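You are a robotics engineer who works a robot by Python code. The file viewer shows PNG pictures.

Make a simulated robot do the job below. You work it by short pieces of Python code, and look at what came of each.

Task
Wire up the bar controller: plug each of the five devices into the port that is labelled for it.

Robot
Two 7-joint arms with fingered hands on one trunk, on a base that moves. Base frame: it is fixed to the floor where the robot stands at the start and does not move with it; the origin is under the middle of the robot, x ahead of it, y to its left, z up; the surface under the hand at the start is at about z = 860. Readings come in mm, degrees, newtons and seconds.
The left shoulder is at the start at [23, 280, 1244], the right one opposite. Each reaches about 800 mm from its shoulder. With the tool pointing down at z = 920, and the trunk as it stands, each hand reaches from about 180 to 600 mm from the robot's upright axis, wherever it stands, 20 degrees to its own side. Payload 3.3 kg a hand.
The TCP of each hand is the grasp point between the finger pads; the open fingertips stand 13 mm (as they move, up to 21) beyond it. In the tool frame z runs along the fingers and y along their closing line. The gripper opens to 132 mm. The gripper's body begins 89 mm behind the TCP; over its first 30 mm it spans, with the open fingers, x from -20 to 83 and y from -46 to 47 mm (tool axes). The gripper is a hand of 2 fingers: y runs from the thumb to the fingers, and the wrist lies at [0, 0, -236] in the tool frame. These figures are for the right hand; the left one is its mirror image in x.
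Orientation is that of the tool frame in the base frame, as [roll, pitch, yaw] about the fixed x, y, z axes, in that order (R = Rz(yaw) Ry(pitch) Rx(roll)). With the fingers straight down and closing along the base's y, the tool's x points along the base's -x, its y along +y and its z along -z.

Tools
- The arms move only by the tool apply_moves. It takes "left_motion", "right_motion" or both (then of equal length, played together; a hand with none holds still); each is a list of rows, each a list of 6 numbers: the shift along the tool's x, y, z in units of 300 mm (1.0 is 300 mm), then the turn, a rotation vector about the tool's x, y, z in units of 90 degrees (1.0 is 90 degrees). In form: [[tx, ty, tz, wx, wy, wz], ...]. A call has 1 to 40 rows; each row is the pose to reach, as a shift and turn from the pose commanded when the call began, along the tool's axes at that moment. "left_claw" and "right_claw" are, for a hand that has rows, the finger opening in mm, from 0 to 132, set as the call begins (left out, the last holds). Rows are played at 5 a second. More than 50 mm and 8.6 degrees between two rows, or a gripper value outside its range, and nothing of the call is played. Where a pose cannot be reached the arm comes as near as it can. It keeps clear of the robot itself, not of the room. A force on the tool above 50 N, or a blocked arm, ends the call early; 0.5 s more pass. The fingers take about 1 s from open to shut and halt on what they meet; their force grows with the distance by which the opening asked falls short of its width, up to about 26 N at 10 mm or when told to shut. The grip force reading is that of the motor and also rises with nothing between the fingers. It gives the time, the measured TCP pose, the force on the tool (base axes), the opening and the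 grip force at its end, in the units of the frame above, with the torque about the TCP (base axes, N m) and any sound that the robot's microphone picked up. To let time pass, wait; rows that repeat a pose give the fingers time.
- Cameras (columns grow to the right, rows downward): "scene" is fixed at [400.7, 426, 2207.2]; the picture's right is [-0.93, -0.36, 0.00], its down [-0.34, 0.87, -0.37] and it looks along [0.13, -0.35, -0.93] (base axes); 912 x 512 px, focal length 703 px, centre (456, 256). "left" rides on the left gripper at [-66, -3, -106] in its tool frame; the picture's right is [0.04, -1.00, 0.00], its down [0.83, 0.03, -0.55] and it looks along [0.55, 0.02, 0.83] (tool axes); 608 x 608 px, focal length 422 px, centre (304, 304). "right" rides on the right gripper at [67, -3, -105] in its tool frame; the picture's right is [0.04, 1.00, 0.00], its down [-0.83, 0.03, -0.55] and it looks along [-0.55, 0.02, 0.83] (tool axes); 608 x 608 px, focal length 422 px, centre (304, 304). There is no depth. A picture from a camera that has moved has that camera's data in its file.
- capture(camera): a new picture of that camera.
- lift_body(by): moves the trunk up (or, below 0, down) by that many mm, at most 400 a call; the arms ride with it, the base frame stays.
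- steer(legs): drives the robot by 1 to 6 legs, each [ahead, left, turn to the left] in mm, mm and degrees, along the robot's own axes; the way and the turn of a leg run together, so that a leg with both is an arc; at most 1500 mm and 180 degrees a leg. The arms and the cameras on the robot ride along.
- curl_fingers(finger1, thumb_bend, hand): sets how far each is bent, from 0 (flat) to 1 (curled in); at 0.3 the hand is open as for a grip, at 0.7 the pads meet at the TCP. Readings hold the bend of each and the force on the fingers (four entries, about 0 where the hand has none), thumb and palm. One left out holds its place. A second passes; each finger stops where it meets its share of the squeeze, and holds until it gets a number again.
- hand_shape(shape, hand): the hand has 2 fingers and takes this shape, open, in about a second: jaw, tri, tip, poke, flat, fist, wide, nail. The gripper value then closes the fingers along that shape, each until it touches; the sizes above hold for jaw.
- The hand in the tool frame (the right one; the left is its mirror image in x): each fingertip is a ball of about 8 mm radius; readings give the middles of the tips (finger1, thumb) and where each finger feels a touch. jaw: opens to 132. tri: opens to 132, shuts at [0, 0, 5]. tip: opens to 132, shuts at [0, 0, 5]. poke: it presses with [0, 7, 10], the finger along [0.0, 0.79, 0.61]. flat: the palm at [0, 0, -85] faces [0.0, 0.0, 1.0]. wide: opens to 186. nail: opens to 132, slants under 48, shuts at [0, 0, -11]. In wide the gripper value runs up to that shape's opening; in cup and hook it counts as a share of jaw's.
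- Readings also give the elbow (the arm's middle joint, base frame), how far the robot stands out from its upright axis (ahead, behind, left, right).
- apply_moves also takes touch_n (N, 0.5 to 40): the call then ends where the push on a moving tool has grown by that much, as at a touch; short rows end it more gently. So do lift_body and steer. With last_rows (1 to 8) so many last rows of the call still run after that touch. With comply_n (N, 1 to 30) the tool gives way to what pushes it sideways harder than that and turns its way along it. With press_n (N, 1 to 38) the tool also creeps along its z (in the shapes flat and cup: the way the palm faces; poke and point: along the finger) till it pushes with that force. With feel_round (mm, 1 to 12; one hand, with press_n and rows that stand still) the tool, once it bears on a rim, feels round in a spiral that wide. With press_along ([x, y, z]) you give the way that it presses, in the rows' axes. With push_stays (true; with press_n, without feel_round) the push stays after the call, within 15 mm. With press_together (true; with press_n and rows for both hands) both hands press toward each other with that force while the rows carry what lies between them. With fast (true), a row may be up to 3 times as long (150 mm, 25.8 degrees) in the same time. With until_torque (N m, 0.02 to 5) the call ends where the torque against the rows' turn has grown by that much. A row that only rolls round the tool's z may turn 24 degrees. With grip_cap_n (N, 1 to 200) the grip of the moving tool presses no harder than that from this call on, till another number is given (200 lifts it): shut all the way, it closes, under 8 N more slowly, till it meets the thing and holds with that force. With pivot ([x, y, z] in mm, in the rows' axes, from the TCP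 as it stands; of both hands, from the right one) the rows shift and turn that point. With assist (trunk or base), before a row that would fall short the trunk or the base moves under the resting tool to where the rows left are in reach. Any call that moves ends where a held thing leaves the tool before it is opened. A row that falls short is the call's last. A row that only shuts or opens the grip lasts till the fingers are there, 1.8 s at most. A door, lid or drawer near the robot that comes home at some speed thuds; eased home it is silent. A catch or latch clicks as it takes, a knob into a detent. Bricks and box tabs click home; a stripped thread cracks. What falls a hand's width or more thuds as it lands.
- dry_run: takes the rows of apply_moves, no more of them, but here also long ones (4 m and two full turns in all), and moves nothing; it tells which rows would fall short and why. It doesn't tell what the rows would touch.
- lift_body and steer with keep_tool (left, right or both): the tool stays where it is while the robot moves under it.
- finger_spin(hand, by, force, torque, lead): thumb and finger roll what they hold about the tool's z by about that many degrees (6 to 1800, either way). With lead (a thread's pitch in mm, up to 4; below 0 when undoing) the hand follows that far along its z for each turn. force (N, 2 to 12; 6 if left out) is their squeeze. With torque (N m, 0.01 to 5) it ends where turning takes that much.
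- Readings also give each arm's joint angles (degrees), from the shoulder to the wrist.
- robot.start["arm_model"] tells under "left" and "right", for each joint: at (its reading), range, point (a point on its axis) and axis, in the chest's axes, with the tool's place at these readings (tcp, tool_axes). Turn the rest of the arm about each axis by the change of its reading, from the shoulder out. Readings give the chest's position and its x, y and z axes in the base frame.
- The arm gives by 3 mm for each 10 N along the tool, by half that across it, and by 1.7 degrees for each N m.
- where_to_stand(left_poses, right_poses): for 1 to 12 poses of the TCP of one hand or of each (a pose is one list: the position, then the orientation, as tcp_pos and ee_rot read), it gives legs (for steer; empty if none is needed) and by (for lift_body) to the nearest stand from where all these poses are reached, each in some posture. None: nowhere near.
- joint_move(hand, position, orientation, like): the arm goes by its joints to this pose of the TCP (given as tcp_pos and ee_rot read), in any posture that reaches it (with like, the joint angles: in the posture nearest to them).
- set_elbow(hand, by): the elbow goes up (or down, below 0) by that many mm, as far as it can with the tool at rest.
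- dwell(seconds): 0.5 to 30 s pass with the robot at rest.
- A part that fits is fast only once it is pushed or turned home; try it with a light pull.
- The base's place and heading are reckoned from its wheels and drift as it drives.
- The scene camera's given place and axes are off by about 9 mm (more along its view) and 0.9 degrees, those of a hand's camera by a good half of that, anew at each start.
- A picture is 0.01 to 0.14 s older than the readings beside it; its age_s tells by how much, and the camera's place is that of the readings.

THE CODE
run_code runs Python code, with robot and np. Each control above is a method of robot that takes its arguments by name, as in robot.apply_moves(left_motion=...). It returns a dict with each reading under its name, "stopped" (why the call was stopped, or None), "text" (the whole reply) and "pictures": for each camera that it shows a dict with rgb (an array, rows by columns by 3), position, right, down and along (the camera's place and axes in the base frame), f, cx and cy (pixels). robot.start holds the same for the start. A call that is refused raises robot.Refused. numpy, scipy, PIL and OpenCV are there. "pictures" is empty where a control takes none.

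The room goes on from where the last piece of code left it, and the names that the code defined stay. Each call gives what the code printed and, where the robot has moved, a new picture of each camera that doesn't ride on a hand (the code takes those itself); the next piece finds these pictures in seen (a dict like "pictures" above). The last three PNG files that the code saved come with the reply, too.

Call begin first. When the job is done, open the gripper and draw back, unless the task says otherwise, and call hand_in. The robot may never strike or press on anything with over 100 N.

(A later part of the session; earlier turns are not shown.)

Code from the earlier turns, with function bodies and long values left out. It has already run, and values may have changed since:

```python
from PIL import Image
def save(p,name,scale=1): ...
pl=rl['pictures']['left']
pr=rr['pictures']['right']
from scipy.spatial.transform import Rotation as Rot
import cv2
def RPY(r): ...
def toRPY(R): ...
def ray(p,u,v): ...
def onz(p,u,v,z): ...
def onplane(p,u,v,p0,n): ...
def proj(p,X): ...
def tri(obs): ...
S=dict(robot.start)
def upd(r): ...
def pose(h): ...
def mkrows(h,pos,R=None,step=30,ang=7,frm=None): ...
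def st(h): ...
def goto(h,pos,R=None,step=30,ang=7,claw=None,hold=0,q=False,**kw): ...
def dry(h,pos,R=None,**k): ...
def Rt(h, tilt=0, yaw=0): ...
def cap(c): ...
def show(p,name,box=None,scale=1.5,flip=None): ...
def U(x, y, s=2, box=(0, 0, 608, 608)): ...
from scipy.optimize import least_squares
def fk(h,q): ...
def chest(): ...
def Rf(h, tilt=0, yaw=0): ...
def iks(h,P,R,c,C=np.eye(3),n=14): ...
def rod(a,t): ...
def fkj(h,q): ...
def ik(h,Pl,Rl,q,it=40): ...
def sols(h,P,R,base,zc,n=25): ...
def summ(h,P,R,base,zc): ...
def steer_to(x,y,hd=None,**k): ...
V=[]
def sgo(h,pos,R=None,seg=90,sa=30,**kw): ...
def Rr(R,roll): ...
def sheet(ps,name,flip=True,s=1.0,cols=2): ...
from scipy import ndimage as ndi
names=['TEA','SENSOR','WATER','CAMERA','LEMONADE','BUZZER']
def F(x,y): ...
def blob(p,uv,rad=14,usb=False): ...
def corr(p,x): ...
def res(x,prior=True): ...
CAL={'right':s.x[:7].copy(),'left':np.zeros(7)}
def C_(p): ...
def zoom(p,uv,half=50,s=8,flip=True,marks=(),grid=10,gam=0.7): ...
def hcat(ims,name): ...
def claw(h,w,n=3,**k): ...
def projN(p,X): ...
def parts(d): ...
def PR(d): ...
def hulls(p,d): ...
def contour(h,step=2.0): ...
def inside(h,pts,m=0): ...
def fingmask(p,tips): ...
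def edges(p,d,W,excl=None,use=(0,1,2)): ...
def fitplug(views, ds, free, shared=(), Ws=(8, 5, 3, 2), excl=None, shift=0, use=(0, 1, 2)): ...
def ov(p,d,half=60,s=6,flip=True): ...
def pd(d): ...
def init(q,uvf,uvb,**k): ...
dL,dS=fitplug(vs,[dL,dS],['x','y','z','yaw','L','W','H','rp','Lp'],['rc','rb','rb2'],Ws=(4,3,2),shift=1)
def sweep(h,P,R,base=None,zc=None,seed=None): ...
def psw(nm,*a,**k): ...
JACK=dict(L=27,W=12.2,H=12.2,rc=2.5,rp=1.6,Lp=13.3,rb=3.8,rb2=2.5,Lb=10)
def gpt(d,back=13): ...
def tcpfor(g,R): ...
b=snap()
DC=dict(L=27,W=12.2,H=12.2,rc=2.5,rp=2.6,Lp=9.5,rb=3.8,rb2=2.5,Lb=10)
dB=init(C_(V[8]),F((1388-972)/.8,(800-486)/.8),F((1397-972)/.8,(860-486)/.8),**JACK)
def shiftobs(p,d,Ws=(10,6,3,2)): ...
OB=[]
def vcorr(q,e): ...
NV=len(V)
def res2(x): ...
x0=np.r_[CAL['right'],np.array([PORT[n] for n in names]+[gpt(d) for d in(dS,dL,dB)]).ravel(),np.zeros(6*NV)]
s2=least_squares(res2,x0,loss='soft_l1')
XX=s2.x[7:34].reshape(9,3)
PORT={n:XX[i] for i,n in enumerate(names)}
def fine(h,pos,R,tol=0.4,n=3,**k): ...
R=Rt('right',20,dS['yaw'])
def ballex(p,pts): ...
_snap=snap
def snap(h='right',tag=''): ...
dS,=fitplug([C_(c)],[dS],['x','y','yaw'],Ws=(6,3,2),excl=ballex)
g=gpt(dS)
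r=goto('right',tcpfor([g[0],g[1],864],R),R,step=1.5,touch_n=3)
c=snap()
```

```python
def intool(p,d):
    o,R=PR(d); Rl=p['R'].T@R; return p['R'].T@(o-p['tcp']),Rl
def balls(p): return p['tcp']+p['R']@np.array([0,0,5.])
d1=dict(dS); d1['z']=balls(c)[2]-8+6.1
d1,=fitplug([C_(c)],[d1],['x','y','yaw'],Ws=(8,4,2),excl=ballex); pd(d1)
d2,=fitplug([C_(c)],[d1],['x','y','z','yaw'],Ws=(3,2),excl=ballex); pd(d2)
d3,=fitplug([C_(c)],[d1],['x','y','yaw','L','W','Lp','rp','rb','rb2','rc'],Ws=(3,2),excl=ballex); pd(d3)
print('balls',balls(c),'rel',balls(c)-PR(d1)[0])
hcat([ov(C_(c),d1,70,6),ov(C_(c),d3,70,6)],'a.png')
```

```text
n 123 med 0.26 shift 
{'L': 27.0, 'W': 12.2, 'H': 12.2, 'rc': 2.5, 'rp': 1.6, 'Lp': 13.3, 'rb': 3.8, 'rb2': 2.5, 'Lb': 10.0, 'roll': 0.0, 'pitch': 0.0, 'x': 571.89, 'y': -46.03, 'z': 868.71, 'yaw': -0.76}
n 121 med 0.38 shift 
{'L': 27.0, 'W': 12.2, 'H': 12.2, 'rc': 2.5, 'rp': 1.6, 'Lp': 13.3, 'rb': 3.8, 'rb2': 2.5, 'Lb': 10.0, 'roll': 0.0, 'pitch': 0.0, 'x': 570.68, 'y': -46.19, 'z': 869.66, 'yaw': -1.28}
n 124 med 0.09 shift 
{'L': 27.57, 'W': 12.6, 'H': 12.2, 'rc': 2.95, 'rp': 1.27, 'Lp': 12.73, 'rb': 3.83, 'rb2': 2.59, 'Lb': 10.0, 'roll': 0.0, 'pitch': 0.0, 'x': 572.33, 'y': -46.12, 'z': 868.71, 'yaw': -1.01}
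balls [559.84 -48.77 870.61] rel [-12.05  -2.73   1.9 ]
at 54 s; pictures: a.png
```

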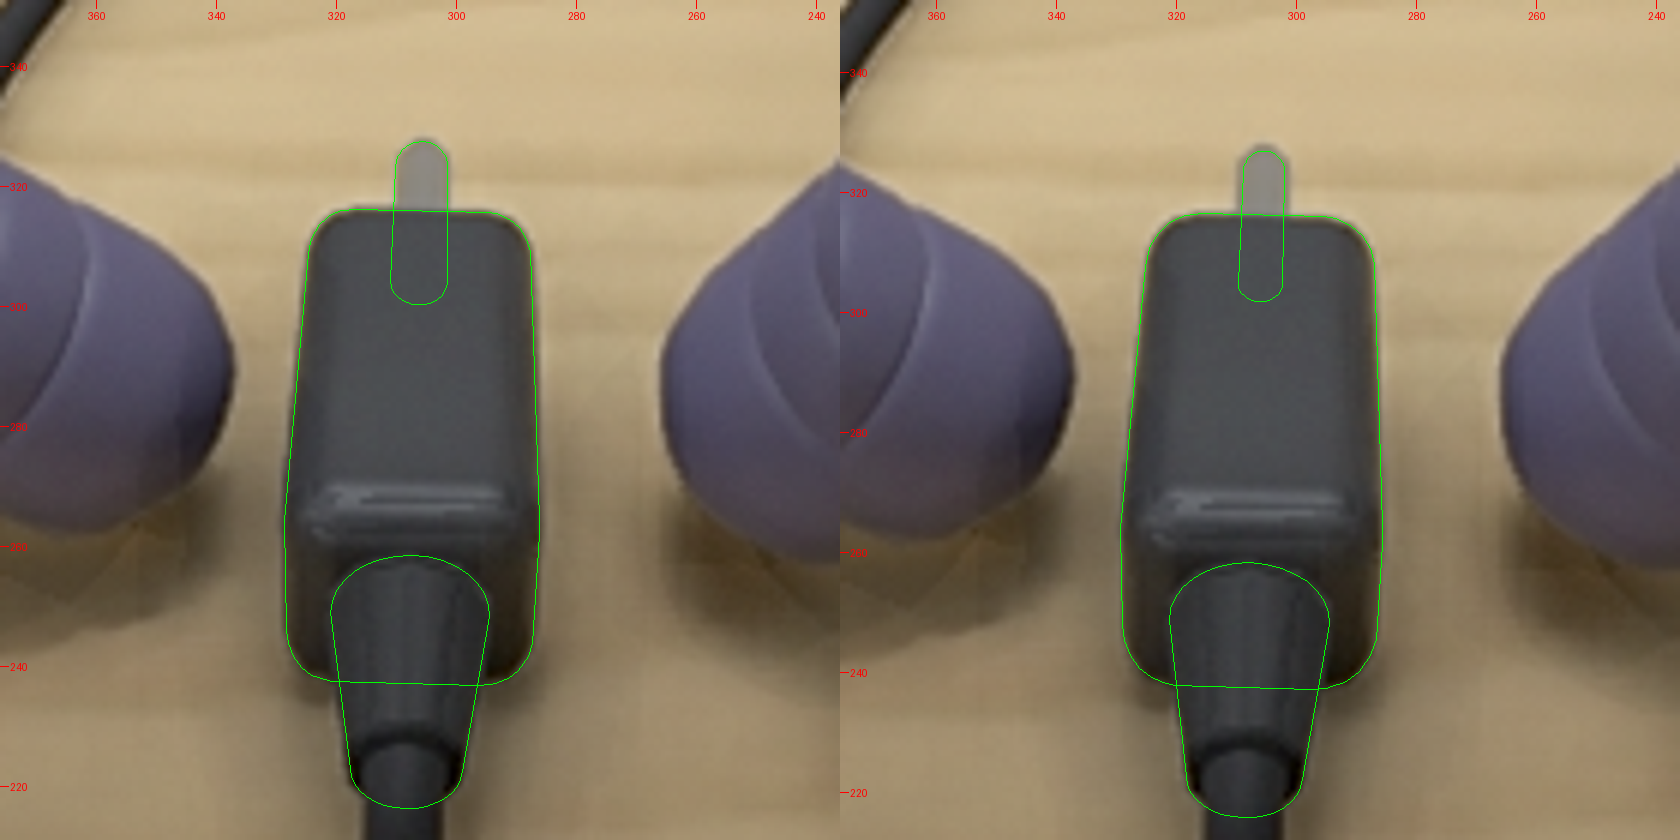

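```python
def rel(h,d,w=(0,0,0),step=10,ang=4,hold=0,claw=None,about=None,q=False,**kw):
    # shift d and turn w (rotation vector, degrees), both in base axes; about: pivot point in the tool frame
    p0,R0=pose(h); dl=R0.T@np.array(d,float); wl=R0.T@np.array(w,float)
    n=int(max(1,np.ceil(np.linalg.norm(dl)/step),np.ceil(np.linalg.norm(wl)/ang))); rows=[]
    for k in range(1,n+1):
        t=dl*k/n
        if about is not None: t=t+np.array(about)-Rot.from_rotvec(wl*k/n,degrees=True).apply(about)
        rows.append([float(v) for v in np.r_[t/300,wl*k/n/90]])
    rows+=[rows[-1]]*hold; a={h+'_motion':rows}
    if claw is not None: a[h+'_claw']=claw
    r=upd(robot.apply_moves(**a,**kw))
    if not q: st(h)
    return r
rel('right',[-0.5,1.7,0.2],hold=1)
claw('right',0,n=6); st('right')
c1=snap()
d1=dict(d3,rp=1.65,Lp=13.3); d1['z']=balls(c1)[2]-8.2+6.1; d1['y']=balls(c1)[1]; d1['x']=balls(c1)[0]+12.5
d1,=fitplug([C_(c1)],[d1],['x','y','yaw'],Ws=(6,4,2),excl=ballex); pd(d1)
hcat([ov(C_(c1),d1,80,6)],'a.png')
```

```text
right t 54.9 pos [557.3, -45.3, 875.5] rot [-179.7, 20.4, 178.3] F [1.0, -0.5, 2.2] T [0.02, 0.0, -0.01] w 22.8 gf 0.2 stopped None
claw 0 10.1 [[0.4, 11.7, 5.8], [-0.1, -10.5, 3.2]] [0.68, 0.67] gf 12.0 [13.1, 0.0, 0.1, 0.0, 13.1, 0.0] None
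right t 56.2 pos [557.2, -45.1, 875.1] rot [-179.8, 20.4, 178.3] F [-0.9, 1.0, -0.1] T [0.0, 0.02, 0.01] w 10.1 gf 12.0 stopped None
n 52 med 0.45 shift 
{'L': 27.57, 'W': 12.6, 'H': 12.2, 'rc': 2.95, 'rp': 1.65, 'Lp': 13.3, 'rb': 3.83, 'rb2': 2.59, 'Lb': 10.0, 'roll': 0.0, 'pitch': 0.0, 'x': 569.58, 'y': -44.15, 'z': 868.31, 'yaw': -1.69}
at 56 s; pictures: scene, a.png
```

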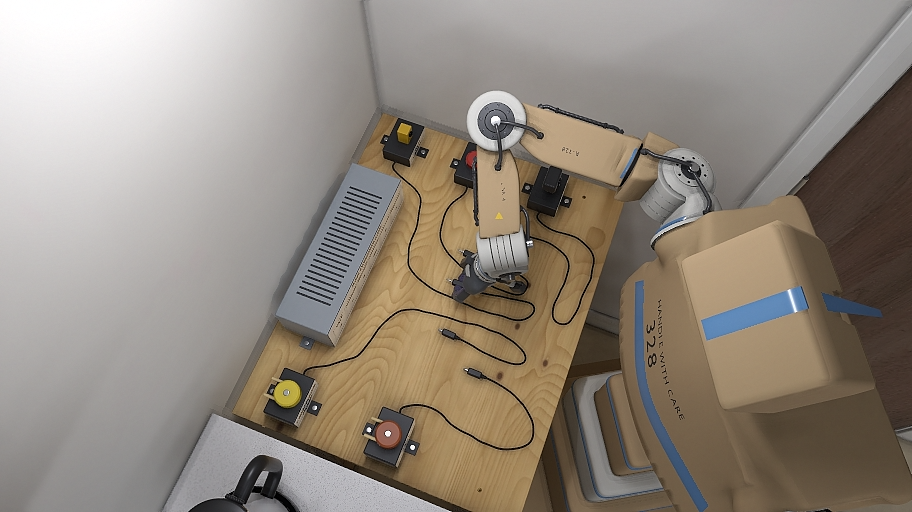

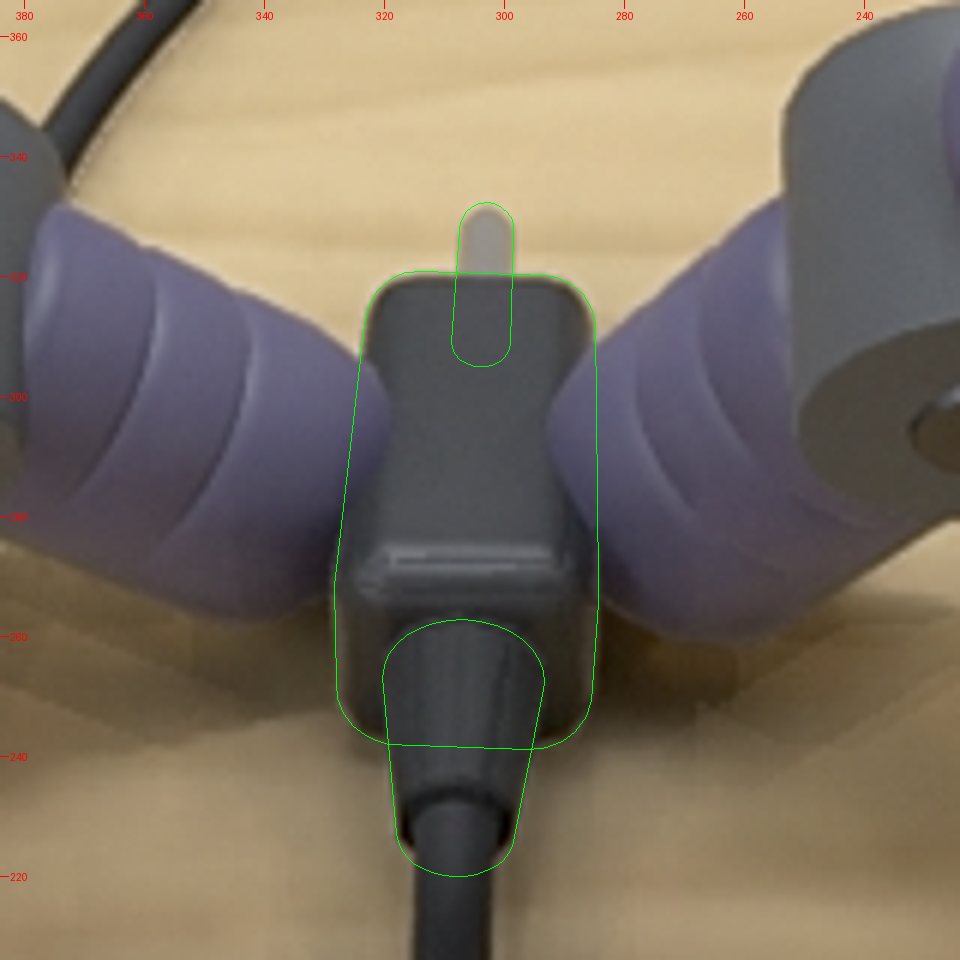

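```python
rel('right',[2,0,12],step=4,hold=1); c2=snap()
rel('right',[15,0,22],step=8,hold=1); c3=snap()
print(S['right_finger forces'],S['right_fingertips'])
hcat([zoom(p,(304,280),70,4) for p in(c1,c2,c3)],'a.png')
```

```text
right t 57.5 pos [559.7, -45.5, 886.6] rot [-179.8, 20.4, 178.3] F [-0.5, -0.5, -0.3] T [0.0, 0.02, 0.01] w 10.7 gf 11.8 stopped None
right t 59.2 pos [573.3, -46.4, 909.4] rot [-179.7, 20.4, 178.3] F [0.2, 0.0, -0.2] T [-0.03, -0.01, 0.02] w 10.7 gf 11.5 stopped None
[10.4, 0.1, 0.0, 0.1, 10.3, 0.0] [[0.4, 11.7, 5.8], [0.4, -11.5, 3.4]]
at 59 s; pictures: scene, a.png
```

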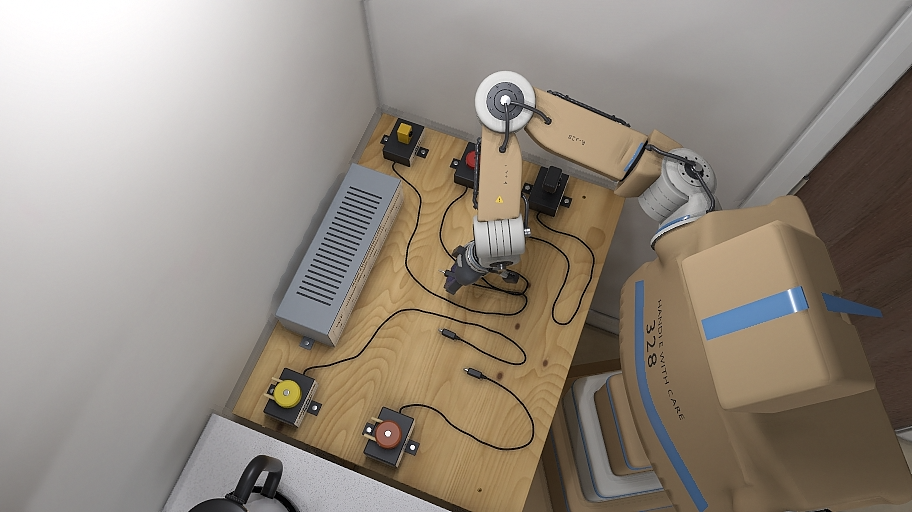

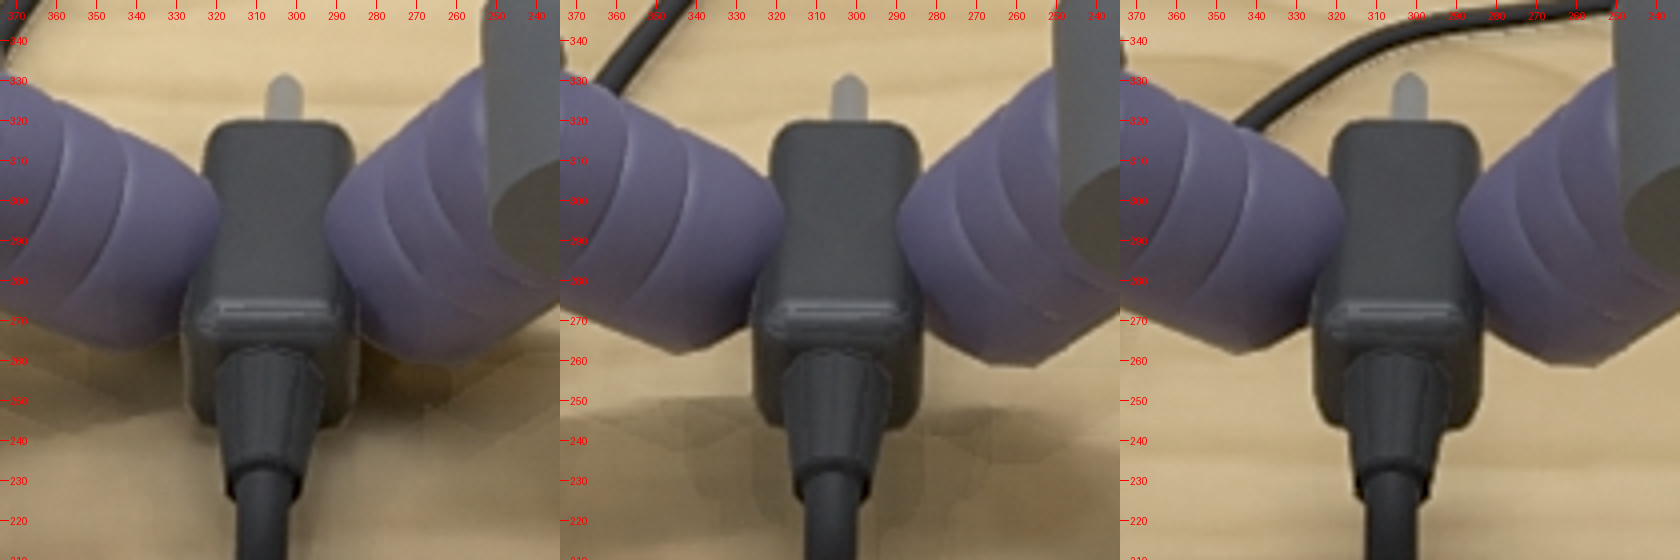

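```python
def fromtool(p,d,tl):
    o=p['tcp']+p['R']@tl[0]; e=toRPY(p['R']@tl[1]); return dict(d,x=o[0],y=o[1],z=o[2],roll=e[0],pitch=e[1],yaw=e[2])
TL=intool(c1,d1); DD=dict(d1)
dh=fromtool(c3,DD,TL); dh,=fitplug([C_(c3)],[dh],['x','y','yaw','pitch'],Ws=(4,2),excl=ballex); pd(dh); TL=intool(c3,dh); print(TL[0],toRPY(TL[1]))
FY=-0.25; NF=np.array([np.cos(np.radians(FY)),np.sin(np.radians(FY)),0])
def place(port,gap,off=(0,0,0)):
    # tool pose that puts the pin tip `gap` before the port
    Rp=RPY([0,0,FY]); o=PORT[port]-NF*(gap+DD['Lp'])+np.array(off); R=Rp@TL[1].T
    return o-R@TL[0],R
P,R=place('SENSOR',22); print(P,toRPY(R))
sgo('right',[665,-40,915],R,step=12)
sgo('right',P,R,step=12,seg=130)
e1=snap(); show(e1,'a.png',flip=True)
hcat([zoom(e1,(304,310),90,5,marks=[proj(C_(e1),PORT['SENSOR'])]+[np.r_[h,h[:1]] for h in hulls(C_(e1),fromtool(e1,DD,TL))])],'b.png')
```

```text
n 66 med 0.39 shift 
{'L': 27.57, 'W': 12.6, 'H': 12.2, 'rc': 2.95, 'rp': 1.65, 'Lp': 13.3, 'rb': 3.83, 'rb2': 2.59, 'Lb': 10.0, 'roll': -0.09, 'pitch': 3.3, 'x': 585.1, 'y': -45.78, 'z': 902.61, 'yaw': -1.7}
[-8.67  1.02 10.46] [-179.77  -23.7   179.87]
[689.99  70.33 900.1 ] [-179.8    23.7   179.71]
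right [663.4, -40.4, 915.5] [-179.9, 23.8, -180.0] elbow [543.2, -215.6, 1296.4] q [107.6, 40.5, -126.3, 109.2, -64.9, -19.8, 96.5]
right [691.6, 70.3, 899.8] [-179.7, 23.5, 179.5] elbow [536.9, -106.1, 1270.8] q [100.4, 18.8, -123.7, 80.8, -62.8, -10.1, 93.8]
at 65 s; pictures: scene, a.png, b.png
```

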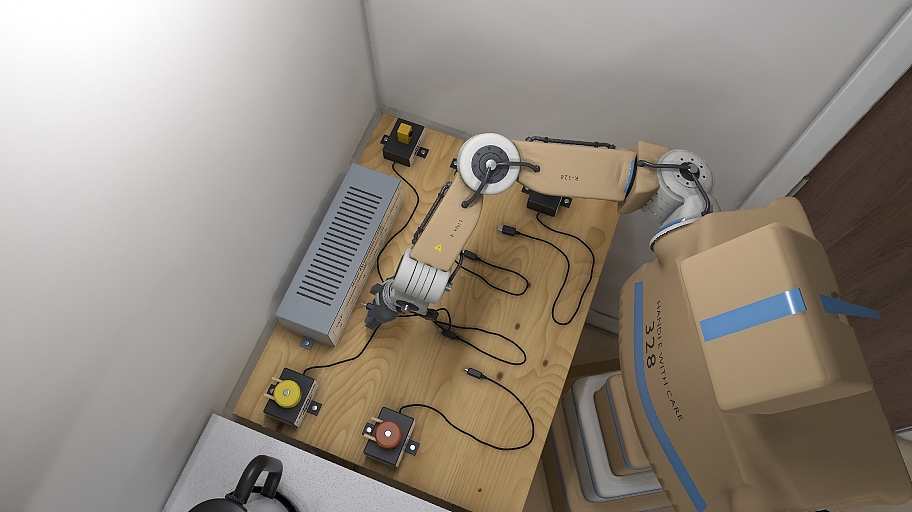

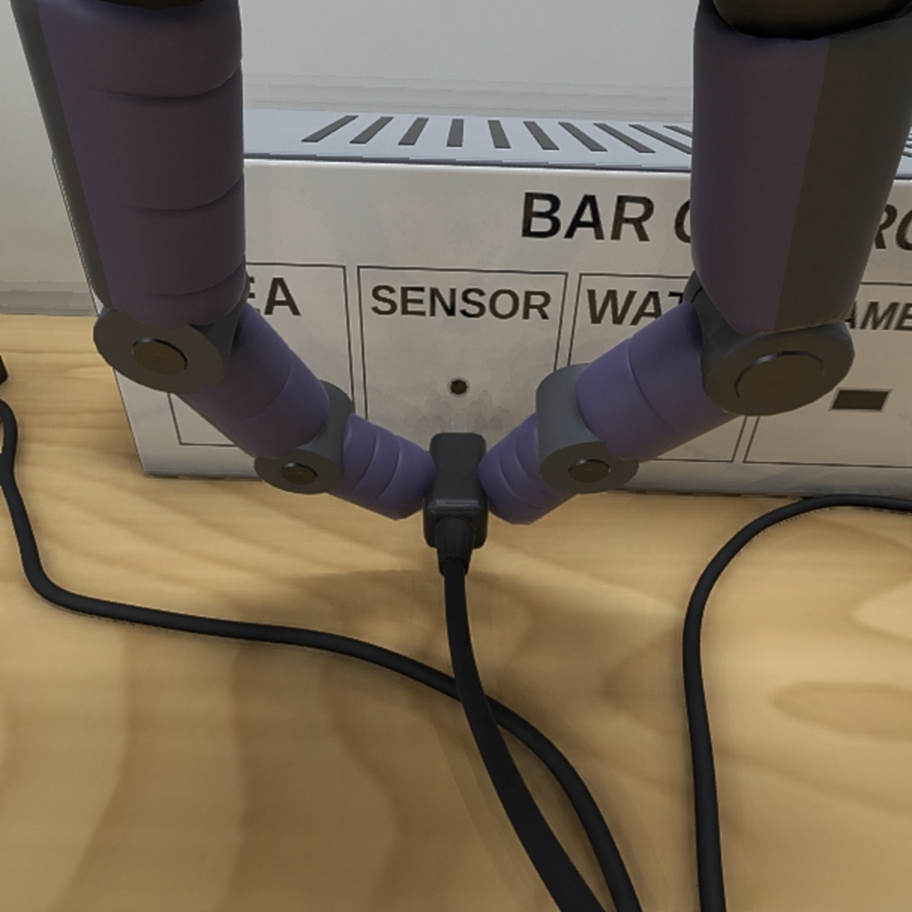

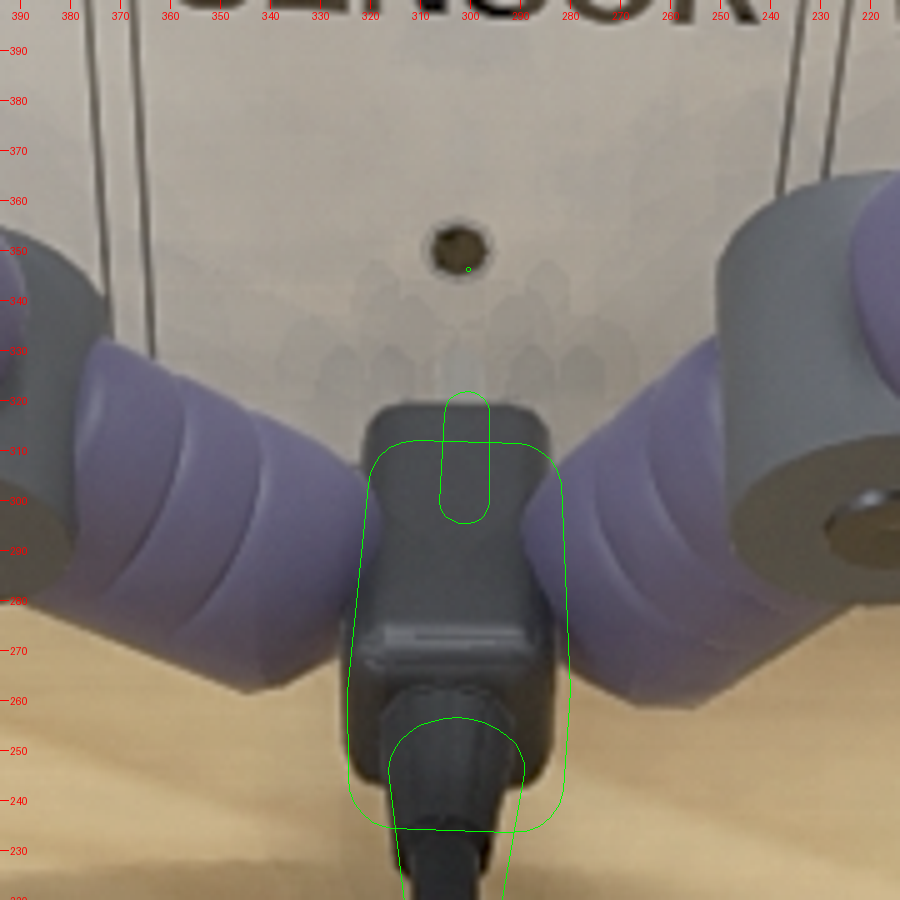

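```python
mp=[];mr=[]
for p in V:
    M=np.array([p['right'],p['down'],p['along']]).T
    mp.append(p['R'].T@(p['position']-p['tcp'])); mr.append(Rot.from_matrix(p['R'].T@M))
print(np.array(mp))
print(np.array([(m*mr[1].inv()).as_rotvec(degrees=True) for m in mr]))
p=robot.start['pictures']; print(p.keys())
for h,p in (('right',pr),('left',pl)):
    R0=RPY(robot.start[h+'_ee_rot']); print(R0.T@(p['position']-robot.start[h+'_tcp_pos']))
r=robot.capture(camera='right'); print(r.keys()); print(r['pictures']['right']['position'],e1['position'])
r=upd(robot.dwell(seconds=0.5)); st('right')
```

```text
[[  66.65   -2.55 -103.79]
 [  66.49   -2.89 -105.78]
 [  65.73   -2.05 -105.78]
 [  65.14   -4.28 -105.21]
 [  66.51   -3.83 -105.68]
 [  64.56   -3.31 -105.01]
 [  66.95   -2.97 -105.04]
 [  65.37   -1.89 -105.55]
 [  67.     -5.35 -104.27]
 [  66.33   -1.85 -106.12]
 [  66.23   -1.87 -106.11]
 [  67.04   -2.62 -105.66]
 [  66.67   -3.74 -105.58]
 [  67.16   -4.04 -104.01]
 [  65.15   -1.88 -105.95]
 [  67.37   -3.32 -104.74]
 [  65.94   -2.89 -105.17]
 [  66.2    -3.05 -103.02]
 [  65.72   -1.65 -105.88]]
[[-0.01 -0.02  0.07]
 [ 0.    0.    0.  ]
 [-0.   -0.01  0.14]
 [-0.14  0.07  0.11]
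 [ 0.01 -0.04  0.21]
 [ 0.04  0.15  0.1 ]
 [-0.06 -0.13 -0.02]
 [-0.03 -0.11  0.11]
 [-0.03  0.15  0.  ]
 [ 0.19 -0.04  0.03]
 [ 0.19 -0.03  0.03]
 [-0.01 -0.16  0.16]
 [ 0.04 -0.13  0.04]
 [-0.04 -0.    0.06]
 [-0.07  0.04  0.02]
 [-0.19  0.08 -0.12]
 [-0.03  0.13  0.03]
 [-0.2   0.08 -0.05]
 [ 0.08 -0.25  0.2 ]]
dict_keys(['scene', 'right', 'left'])
[  66.4    -3.22 -105.71]
[ -66.2   -3.4 -105.9]
dict_keys(['stopped', 'text', 'taken', 'pictures'])
[589.2  70.1 970.8] [589.1  70.1 970.7]
right t 66.0 pos [691.8, 70.1, 900.0] rot [-179.7, 23.5, 179.4] F [0.1, 0.9, -0.5] T [-0.01, 0.02, 0.0] w 10.7 gf 12.0 stopped None
at 66 s; pictures: scene
```

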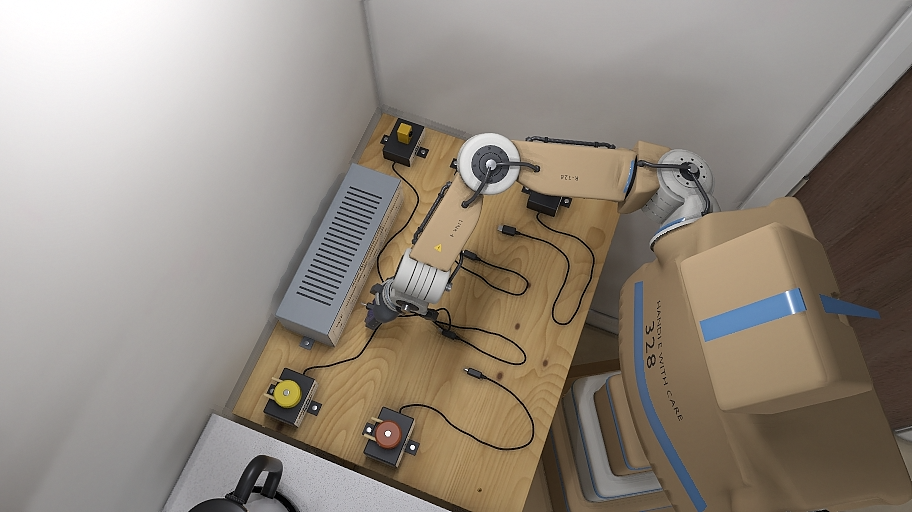

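```python
MOUNT={'right':(np.mean(mp,0),Rot.concatenate(mr).mean().as_matrix())}
print(MOUNT)
def setpose(p,t,R):
    mp_,mR=MOUNT[p['h']]; p['tcp']=t; p['R']=R; p['position']=t+R@mp_; p['right'],p['down'],p['along']=(R@mR).T; return p
def fuse(p):
    if p.get('fused'): return p
    mp_,mR=MOUNT[p['h']]; R2=np.array([p['right'],p['down'],p['along']]).T@mR.T
    R=Rot.from_matrix([p['R'],R2]).mean().as_matrix(); t=(p['tcp']+p['position']-R@mp_)/2
    p['fused']=True; return setpose(p,t,R)
for p in V: fuse(p)
def snap(h='right',tag=''):
    p=_snap(h,tag); p['tips']=S[h+'_fingertips']; return fuse(p)
OB=[o for o in OB if o[1]>5]
for i,p in enumerate(V):
    q=C_(p)
    for j,n in enumerate(names):
        bb=blob(q,proj(q,PORT[n]),rad=7)
        if bb is not None: OB.append((i,j,bb[0],bb[1]))
NV=len(V)
def res2(x):
    X=x[7:34].reshape(9,3); E=x[34:].reshape(NV,6)
    Q=[vcorr(corr(p,x[:7]),e) for p,e in zip(V,E)]
    r=np.concatenate([proj(Q[i],X[j])-[u,v] for i,j,u,v in OB])/0.2
    return np.r_[r,x[:3]/5,x[3:6]/0.6,x[6]/0.1,E[:,:3].ravel()/0.55,E[:,3:].ravel()/0.08]
x0=np.r_[CAL['right'],XX.ravel(),np.zeros(6*NV)]
s2=least_squares(res2,x0,loss='soft_l1'); print(s2.x[:7]); print(s2.x[7:34].reshape(9,3)); EE=s2.x[34:].reshape(NV,6); print(EE.std(0))
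print(np.sqrt(np.diag(np.linalg.inv(s2.jac.T@s2.jac)))[:13]); print('rms px',np.sqrt(np.mean(s2.fun[:2*len(OB)]**2))*.2)
CAL['right']=s2.x[:7].copy(); XX=s2.x[7:34].reshape(9,3); PORT={n:XX[i] for i,n in enumerate(names)}
LAT=XX[0]-XX[5]; LAT[2]=0; LAT/=np.linalg.norm(LAT); NF=np.array([LAT[1],-LAT[0],0]); FY=np.degrees(np.arctan2(NF[1],NF[0])); FO=XX[:6].mean(0); UP=np.array([0,0,1.])
print('face',FO,FY)
def occl(p):
    g=p['rgb'].mean(2); rgb=p['rgb'].astype(int)
    m=((g<100)|(rgb[...,2]>rgb[...,1]+10)).astype(np.uint8); m=cv2.morphologyEx(m,cv2.MORPH_OPEN,np.ones((9,9),np.uint8))
    lab,n=ndi.label(m); ar=ndi.sum(m,lab,range(1,n+1)); keep=np.r_[0,ar>900].astype(bool)
    return cv2.dilate(keep[lab].astype(np.uint8),np.ones((15,15),np.uint8))>0
RES=0.3; aa=np.arange(175,-175,-RES); bb_=np.arange(46,-30,-RES); GA,GB=np.meshgrid(aa,bb_)
def faceX(a,b): return FO+np.multiply.outer(a,LAT)+np.multiply.outer(b,UP)
def ortho(q):
    X=faceX(GA,GB).reshape(-1,3); uv=(projN(q,X)-.5).reshape(GA.shape+(2,)).astype(np.float32)
    im=cv2.remap(q['rgb'].mean(2).astype(np.float32),uv[...,0],uv[...,1],cv2.INTER_CUBIC,borderValue=0)
    ok=cv2.remap((~occl(q)).astype(np.float32),uv[...,0],uv[...,1],cv2.INTER_LINEAR,borderValue=0)>.99
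    ok=cv2.erode(ok.astype(np.uint8),np.ones((7,7),np.uint8))>0
    bg=cv2.GaussianBlur(cv2.dilate(im*ok,np.ones((25,25),np.uint8))*ok,(0,0),15)/np.maximum(cv2.GaussianBlur(ok.astype(np.float32),(0,0),15),1e-3)
    dist=np.linalg.norm(X-q['position'],axis=1).reshape(GA.shape)
    return np.where(ok,im/np.maximum(bg,1),1),ok,dist
num=0;den=0
for i,p in enumerate(V):
    if sum(o[0]==i and o[1]<6 for o in OB)<2: continue
    im,ok,dist=ortho(vcorr(C_(p),EE[i])); w=ok*(200/dist)**6; num=num+im*w; den=den+w
MAP=np.where(den>0,num/np.maximum(den,1e-9),1).astype(np.float32)
Image.fromarray(np.clip(MAP*230,0,255).astype(np.uint8)).save('a.png')
```

```text
{'right': (array([  66.22,   -2.95, -105.18]), array([[ 0.04, -0.83, -0.55],
       [ 1.  ,  0.03,  0.02],
       [-0.  , -0.55,  0.83]]))}
[ 2.52 -1.25 -3.63 -0.13 -0.66  0.17 -0.01]
[[ 738.24  125.39  894.39]
 [ 737.97   71.3   894.34]
 [ 737.81   17.29  894.29]
 [ 737.62  -36.75  894.19]
 [ 737.48  -90.73  894.13]
 [ 737.27 -144.72  894.05]
 [ 560.31  -45.87  866.35]
 [ 540.95   60.15  866.89]
 [ 561.69 -111.93  866.26]]
[0.25 0.35 0.37 0.03 0.02 0.03]
[1.03 1.28 1.11 0.11 0.12 0.13 0.1  1.02 1.08 1.5  1.   1.04 1.45]
rms px 0.04501742780138227
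face [737.73  -9.71 894.23] -0.20631356926684374
at 66 s; pictures: a.png
```

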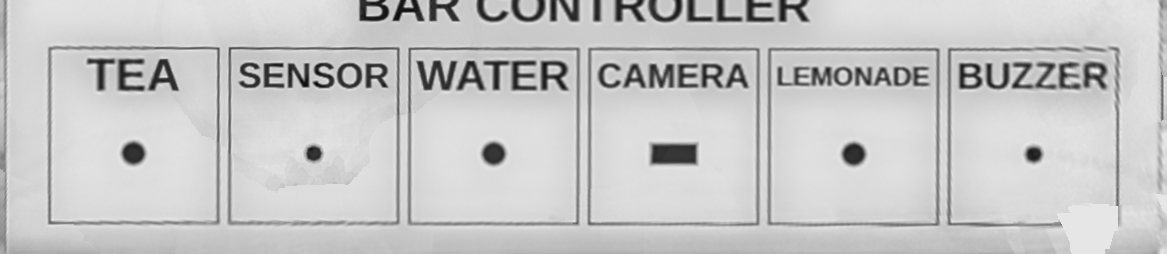

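```python
bb_=np.arange(58,-30,-RES); GA,GB=np.meshgrid(aa,bb_)
num=0;den=0
for i,p in enumerate(V[:NV]):
    if sum(o[0]==i and o[1]<6 for o in OB)<2: continue
    im,ok,dist=ortho(vcorr(C_(p),EE[i])); w=ok*(200/dist)**6; num=num+im*w; den=den+w
MAP=np.where(den>0,num/np.maximum(den,1e-9),1).astype(np.float32)
M8=np.clip(MAP*230,0,255).astype(np.uint8)
mk=((np.abs(GA)<164)&(GB<54)&(GB>-25)).astype(np.uint8)
FT=cv2.goodFeaturesToTrack(cv2.GaussianBlur(M8,(0,0),1.2),400,0.01,9,mask=mk,blockSize=7).reshape(-1,2)
def locate(p,sp=1.0,sr=0.12,coarse=0,verbose=True):
    p0=dict(p); t0,R0=p['tcp'].copy(),p['R'].copy(); x=np.zeros(6)
    mkp=lambda x:setpose(dict(p0),t0+x[:3],Rot.from_rotvec(x[3:],degrees=True).as_matrix()@R0)
    for it in range(3):
        q=C_(mkp(x)); im,ok,_=ortho(q); I8=np.clip(im*230,0,255).astype(np.uint8)
        init=FT.copy()
        if coarse and it==0:
            m=int(coarse/RES); A=cv2.copyMakeBorder(cv2.GaussianBlur(np.clip(.9-im,0,1).astype(np.float32),(0,0),2),m,m,m,m,cv2.BORDER_CONSTANT,value=0)
            cc=cv2.matchTemplate(A,cv2.GaussianBlur(np.clip(.9-MAP,0,1)*mk,(0,0),2),cv2.TM_CCORR); iy,ix=np.unravel_index(cc.argmax(),cc.shape); init=FT+np.float32([ix-m,iy-m])
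        ok2=cv2.erode(ok.astype(np.uint8),np.ones((17,17),np.uint8))>0
        n,stt,err=cv2.calcOpticalFlowPyrLK(cv2.GaussianBlur(M8,(0,0),1),cv2.GaussianBlur(I8,(0,0),1),FT.reshape(-1,1,2),init.reshape(-1,1,2).copy(),winSize=(19,19),maxLevel=2 if it==0 else 0,flags=cv2.OPTFLOW_USE_INITIAL_FLOW)
        n=n.reshape(-1,2); ii=np.clip(np.round(n).astype(int),0,[GA.shape[1]-1,GA.shape[0]-1]); g=(stt.ravel()==1)&(err.ravel()<22)&ok2[ii[:,1],ii[:,0]]
        if g.sum()<6: print('locate failed',g.sum()); return p0
        X=faceX(aa[0]-FT[g,0]*RES,bb_[0]-FT[g,1]*RES); uv=projN(q,faceX(aa[0]-n[g,0]*RES,bb_[0]-n[g,1]*RES))
        s=least_squares(lambda x:np.r_[(projN(C_(mkp(x)),X)-uv).ravel()/0.4,x[:3]/sp,x[3:]/sr],x,loss='cauchy' if it else 'soft_l1'); x=s.x
    if verbose: print('located: n',g.sum(),'med px',np.round(np.median(np.abs(s.fun[:-6]))*.4,2),'corr',x)
    return mkp(x)
cl,c1l,c3l,e1l=[locate(p) for p in(c,c1,c3,e1)]
print('ball bottoms',balls(cl)[2]-8,balls(c1l)[2]-8)
d0=dict(d3,z=866.4,pitch=0,rp=1.65,Lp=13.3,x=balls(cl)[0]+13,y=balls(cl)[1]+2.5)
d0,=fitplug([C_(cl)],[d0],['x','y','yaw'],Ws=(8,4),excl=ballex)
d0,=fitplug([C_(cl)],[d0],['x','y','yaw','L','W','H','rc','rb','rb2'],Ws=(3,2,2),excl=ballex); pd(d0)
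d1=dict(d0,x=balls(c1l)[0]+12,y=balls(c1l)[1]+1); d1,=fitplug([C_(c1l)],[d1],['x','y','yaw'],Ws=(6,3,2),excl=ballex); pd(d1); print(intool(c1l,d1)[0])
hcat([ov(C_(cl),d0,65,6),ov(C_(c1l),d1,65,6)],'a.png')
```

```text
located: n 140 med px 0.05 corr [-0.27  0.75 -0.47 -0.01  0.05  0.05]
located: n 141 med px 0.04 corr [ 0.05 -0.7   0.14 -0.03  0.03 -0.02]
located: n 147 med px 0.05 corr [-0.39  0.27 -0.13  0.05 -0.    0.05]
located: n 55 med px 0.02 corr [-0.36 -0.3  -0.27 -0.01  0.   -0.01]
ball bottoms 862.6686260290058 862.1113596927607
n 120 med 0.39 shift 
n 127 med 0.04 shift 
{'L': 26.96, 'W': 12.83, 'H': 13.62, 'rc': 3.1, 'rp': 1.65, 'Lp': 13.3, 'rb': 3.93, 'rb2': 2.75, 'Lb': 10.0, 'roll': 0.0, 'pitch': 0.0, 'x': 573.32, 'y': -46.0, 'z': 866.4, 'yaw': -0.95}
n 51 med 0.25 shift 
{'L': 26.96, 'W': 12.83, 'H': 13.62, 'rc': 3.1, 'rp': 1.65, 'Lp': 13.3, 'rb': 3.93, 'rb2': 2.75, 'Lb': 10.0, 'roll': 0.0, 'pitch': 0.0, 'x': 573.38, 'y': -45.17, 'z': 866.4, 'yaw': -1.86}
[-12.65   1.19  13.64]
at 66 s; pictures: a.png
```

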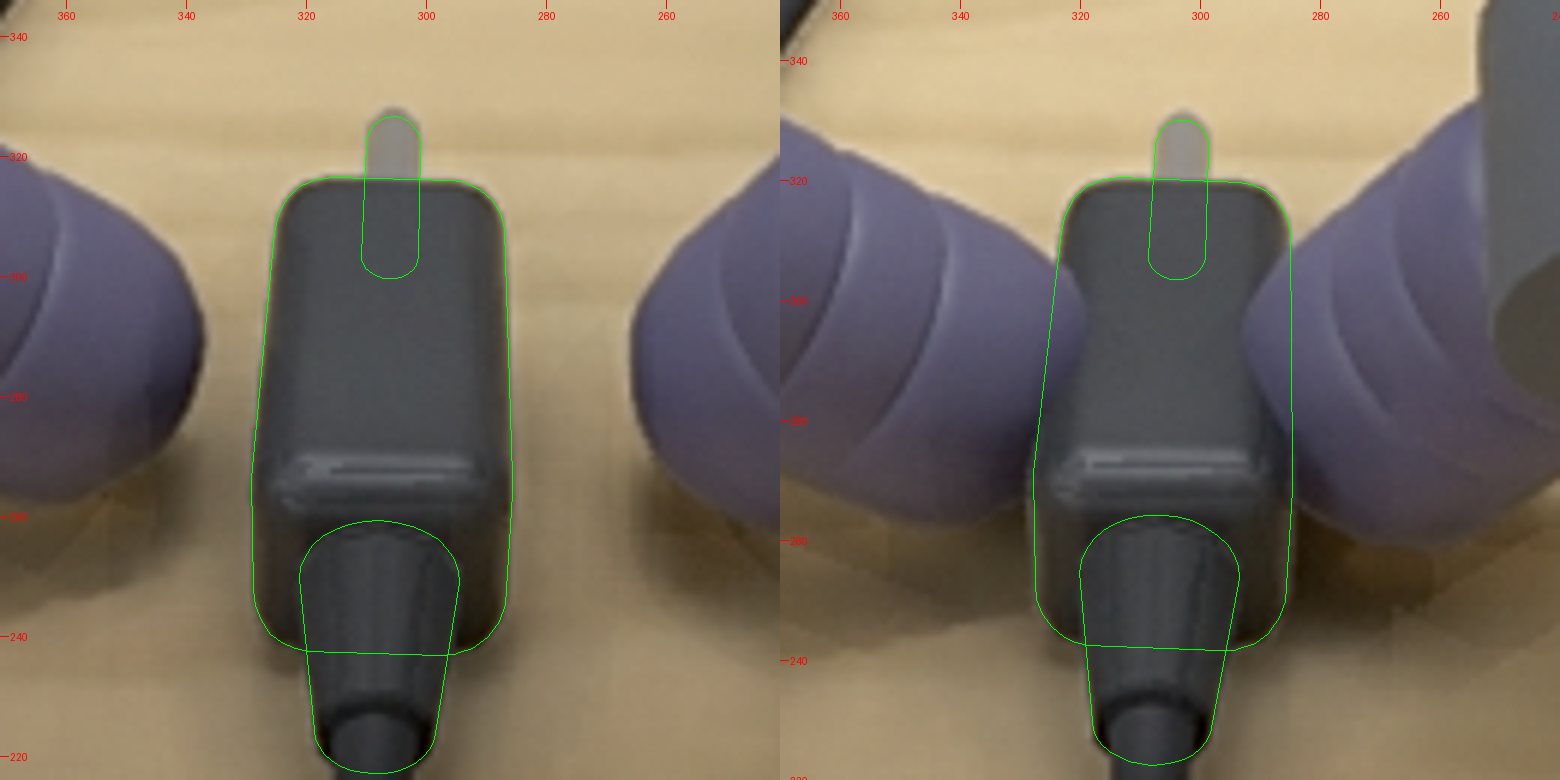

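```python
JACK=dict(L=27.6,W=12.9,H=13.0,rc=3.1,rp=1.75,Lp=14,rb=3.95,rb2=2.75,Lb=10)
DC=dict(JACK,rp=2.75,Lp=10)
d1=dict(d1,**JACK); d1,=fitplug([C_(c1l)],[d1],['x','y','yaw'],Ws=(3,2),excl=ballex,use=(0,2)); pd(d1)
DD=dict(d1); TL=intool(c1l,d1); TL0=TL
def inhand(p,free=('x','y','yaw')):
    d=fromtool(p,DD,TL); d2,=fitplug([C_(p)],[d],list(free),Ws=(4,2),excl=ballex,use=(0,2))
    print('in-hand change',{k:round(d2[k]-d[k],2) for k in free}); return d2
def tipof(d): o,R=PR(d); return o+R[:,0]*d['Lp']
def check(port,h='right',name='a.png',**k):
    p=locate(snap(h),**k); d=inhand(p); e=tipof(d)-PORT[port]
    print('tip rel. to port (depth, left, up)',np.array([e@NF,e@LAT,e[2]]),'roll,pitch,yaw err',np.array([d['roll'],d['pitch'],d['yaw']-FY]))
    q=C_(p); zoom(p,(304,305),85,6,marks=[proj(q,PORT[port])]+[np.r_[hh,hh[:1]] for hh in hulls(q,d)]).save(name)
    return p,d
def align(p,d,port,gap,h='right',off=(0,0),rot=True,**k):
    o,Rp=PR(d); w=Rot.from_matrix(RPY([0,0,FY])@Rp.T).as_rotvec(degrees=True) if rot else np.zeros(3)
    t=tipof(d); dv=PORT[port]-NF*gap+LAT*off[0]+UP*off[1]-t
    print('move',dv,'turn',w); return rel(h,dv,w,about=p['R'].T@(t-p['tcp']),step=5,ang=2,hold=2,**k)
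p,d=check('SENSOR'); align(p,d,'SENSOR',10); p,d=check('SENSOR'); align(p,d,'SENSOR',4,rot=False); p,d=check('SENSOR')
```

```text
n 41 med 0.23 shift 
{'L': 27.6, 'W': 12.9, 'H': 13.0, 'rc': 3.1, 'rp': 1.75, 'Lp': 14.0, 'rb': 3.95, 'rb2': 2.75, 'Lb': 10.0, 'roll': 0.0, 'pitch': 0.0, 'x': 573.85, 'y': -45.2, 'z': 866.4, 'yaw': -1.88}
located: n 56 med px 0.06 corr [-0.23 -0.25 -0.18 -0.01 -0.    0.03]
n 53 med 0.18 shift 
in-hand change {'x': np.float64(-0.3), 'y': np.float64(-0.52), 'yaw': np.float64(0.29)}
tip rel. to port (depth, left, up) [-15.11  -0.7   -0.69] roll,pitch,yaw err [-0.12 -3.3  -0.42]
move [5.11 0.68 0.69] turn [0.15 3.3  0.42]
right t 66.8 pos [696.1, 72.2, 902.6] rot [179.8, 20.3, 179.8] F [-0.3, -1.0, 0.5] T [0.02, 0.0, -0.02] w 10.7 gf 11.6 stopped None
located: n 50 med px 0.05 corr [-0.31 -0.06  0.24 -0.07  0.04 -0.  ]
n 53 med 0.14 shift 
in-hand change {'x': np.float64(-0.25), 'y': np.float64(-0.51), 'yaw': np.float64(0.28)}
tip rel. to port (depth, left, up) [-10.97   1.33  -0.  ] roll,pitch,yaw err [0.23 0.06 0.12]
move [ 6.96 -1.36  0.  ] turn [0. 0. 0.]
right t 67.7 pos [703.6, 70.0, 901.2] rot [179.9, 20.3, 179.8] F [-0.5, 0.3, 0.2] T [-0.01, 0.03, 0.0] w 10.7 gf 12.0 stopped None
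located: n 50 med px 0.05 corr [-0.75  0.1   0.78  0.02  0.02 -0.  ]
n 53 med 0.18 shift 
in-hand change {'x': np.float64(-0.29), 'y': np.float64(-0.52), 'yaw': np.float64(0.27)}
tip rel. to port (depth, left, up) [-4.95 -1.1  -0.59] roll,pitch,yaw err [0.21 0.06 0.12]
at 68 s; pictures: scene, a.png
```

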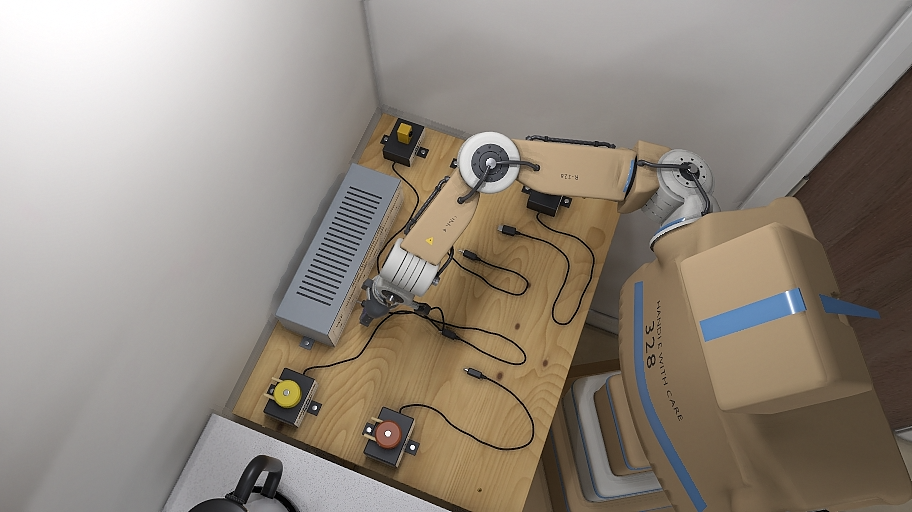

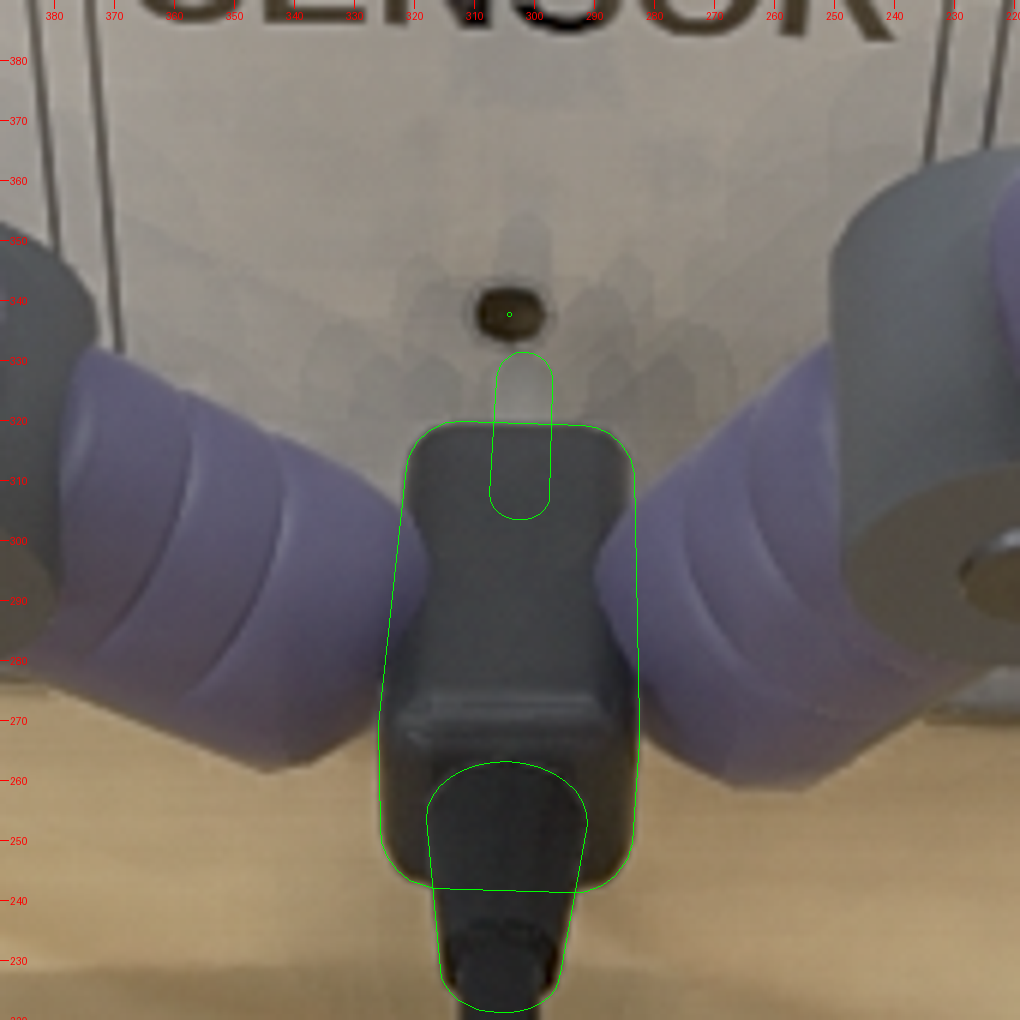

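```python
def nudge(p,d,port,fwd,gain=0.6,h='right',off=(0,0),**k):
    e=PORT[port]+LAT*off[0]+UP*off[1]-tipof(d); dv=NF*fwd+gain*(LAT*(e@LAT)+UP*e[2]); print('move',dv)
    return rel(h,dv,step=k.pop('step',2),hold=k.pop('hold',2),**k)
nudge(p,d,'SENSOR',2); p,d=check('SENSOR')
upd(robot.dwell(seconds=1.5)); st('right'); p,d=check('SENSOR')
```

```text
move [2.   0.65 0.35]
right t 68.6 pos [704.6, 69.1, 902.7] rot [179.8, 20.3, 179.8] F [-0.1, -0.4, -0.1] T [-0.03, 0.02, 0.0] w 10.7 gf 12.0 stopped None
located: n 46 med px 0.04 corr [ 0.69  0.35  0.24 -0.01 -0.    0.03]
n 52 med 0.14 shift 
in-hand change {'x': np.float64(-0.14), 'y': np.float64(-0.53), 'yaw': np.float64(0.16)}
tip rel. to port (depth, left, up) [-2.15 -1.24  0.7 ] roll,pitch,yaw err [0.27 0.03 0.01]
right t 70.5 pos [704.5, 69.1, 902.6] rot [179.8, 20.3, 179.8] F [0.7, 0.5, 0.5] T [0.02, 0.02, 0.01] w 10.7 gf 12.0 stopped None
located: n 45 med px 0.04 corr [ 0.65  0.41  0.35 -0.02  0.01  0.04]
n 53 med 0.14 shift 
in-hand change {'x': np.float64(-0.17), 'y': np.float64(-0.71), 'yaw': np.float64(0.83)}
tip rel. to port (depth, left, up) [-2.33 -1.18  0.7 ] roll,pitch,yaw err [0.26 0.05 0.71]
at 70 s; pictures: scene, a.png
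```

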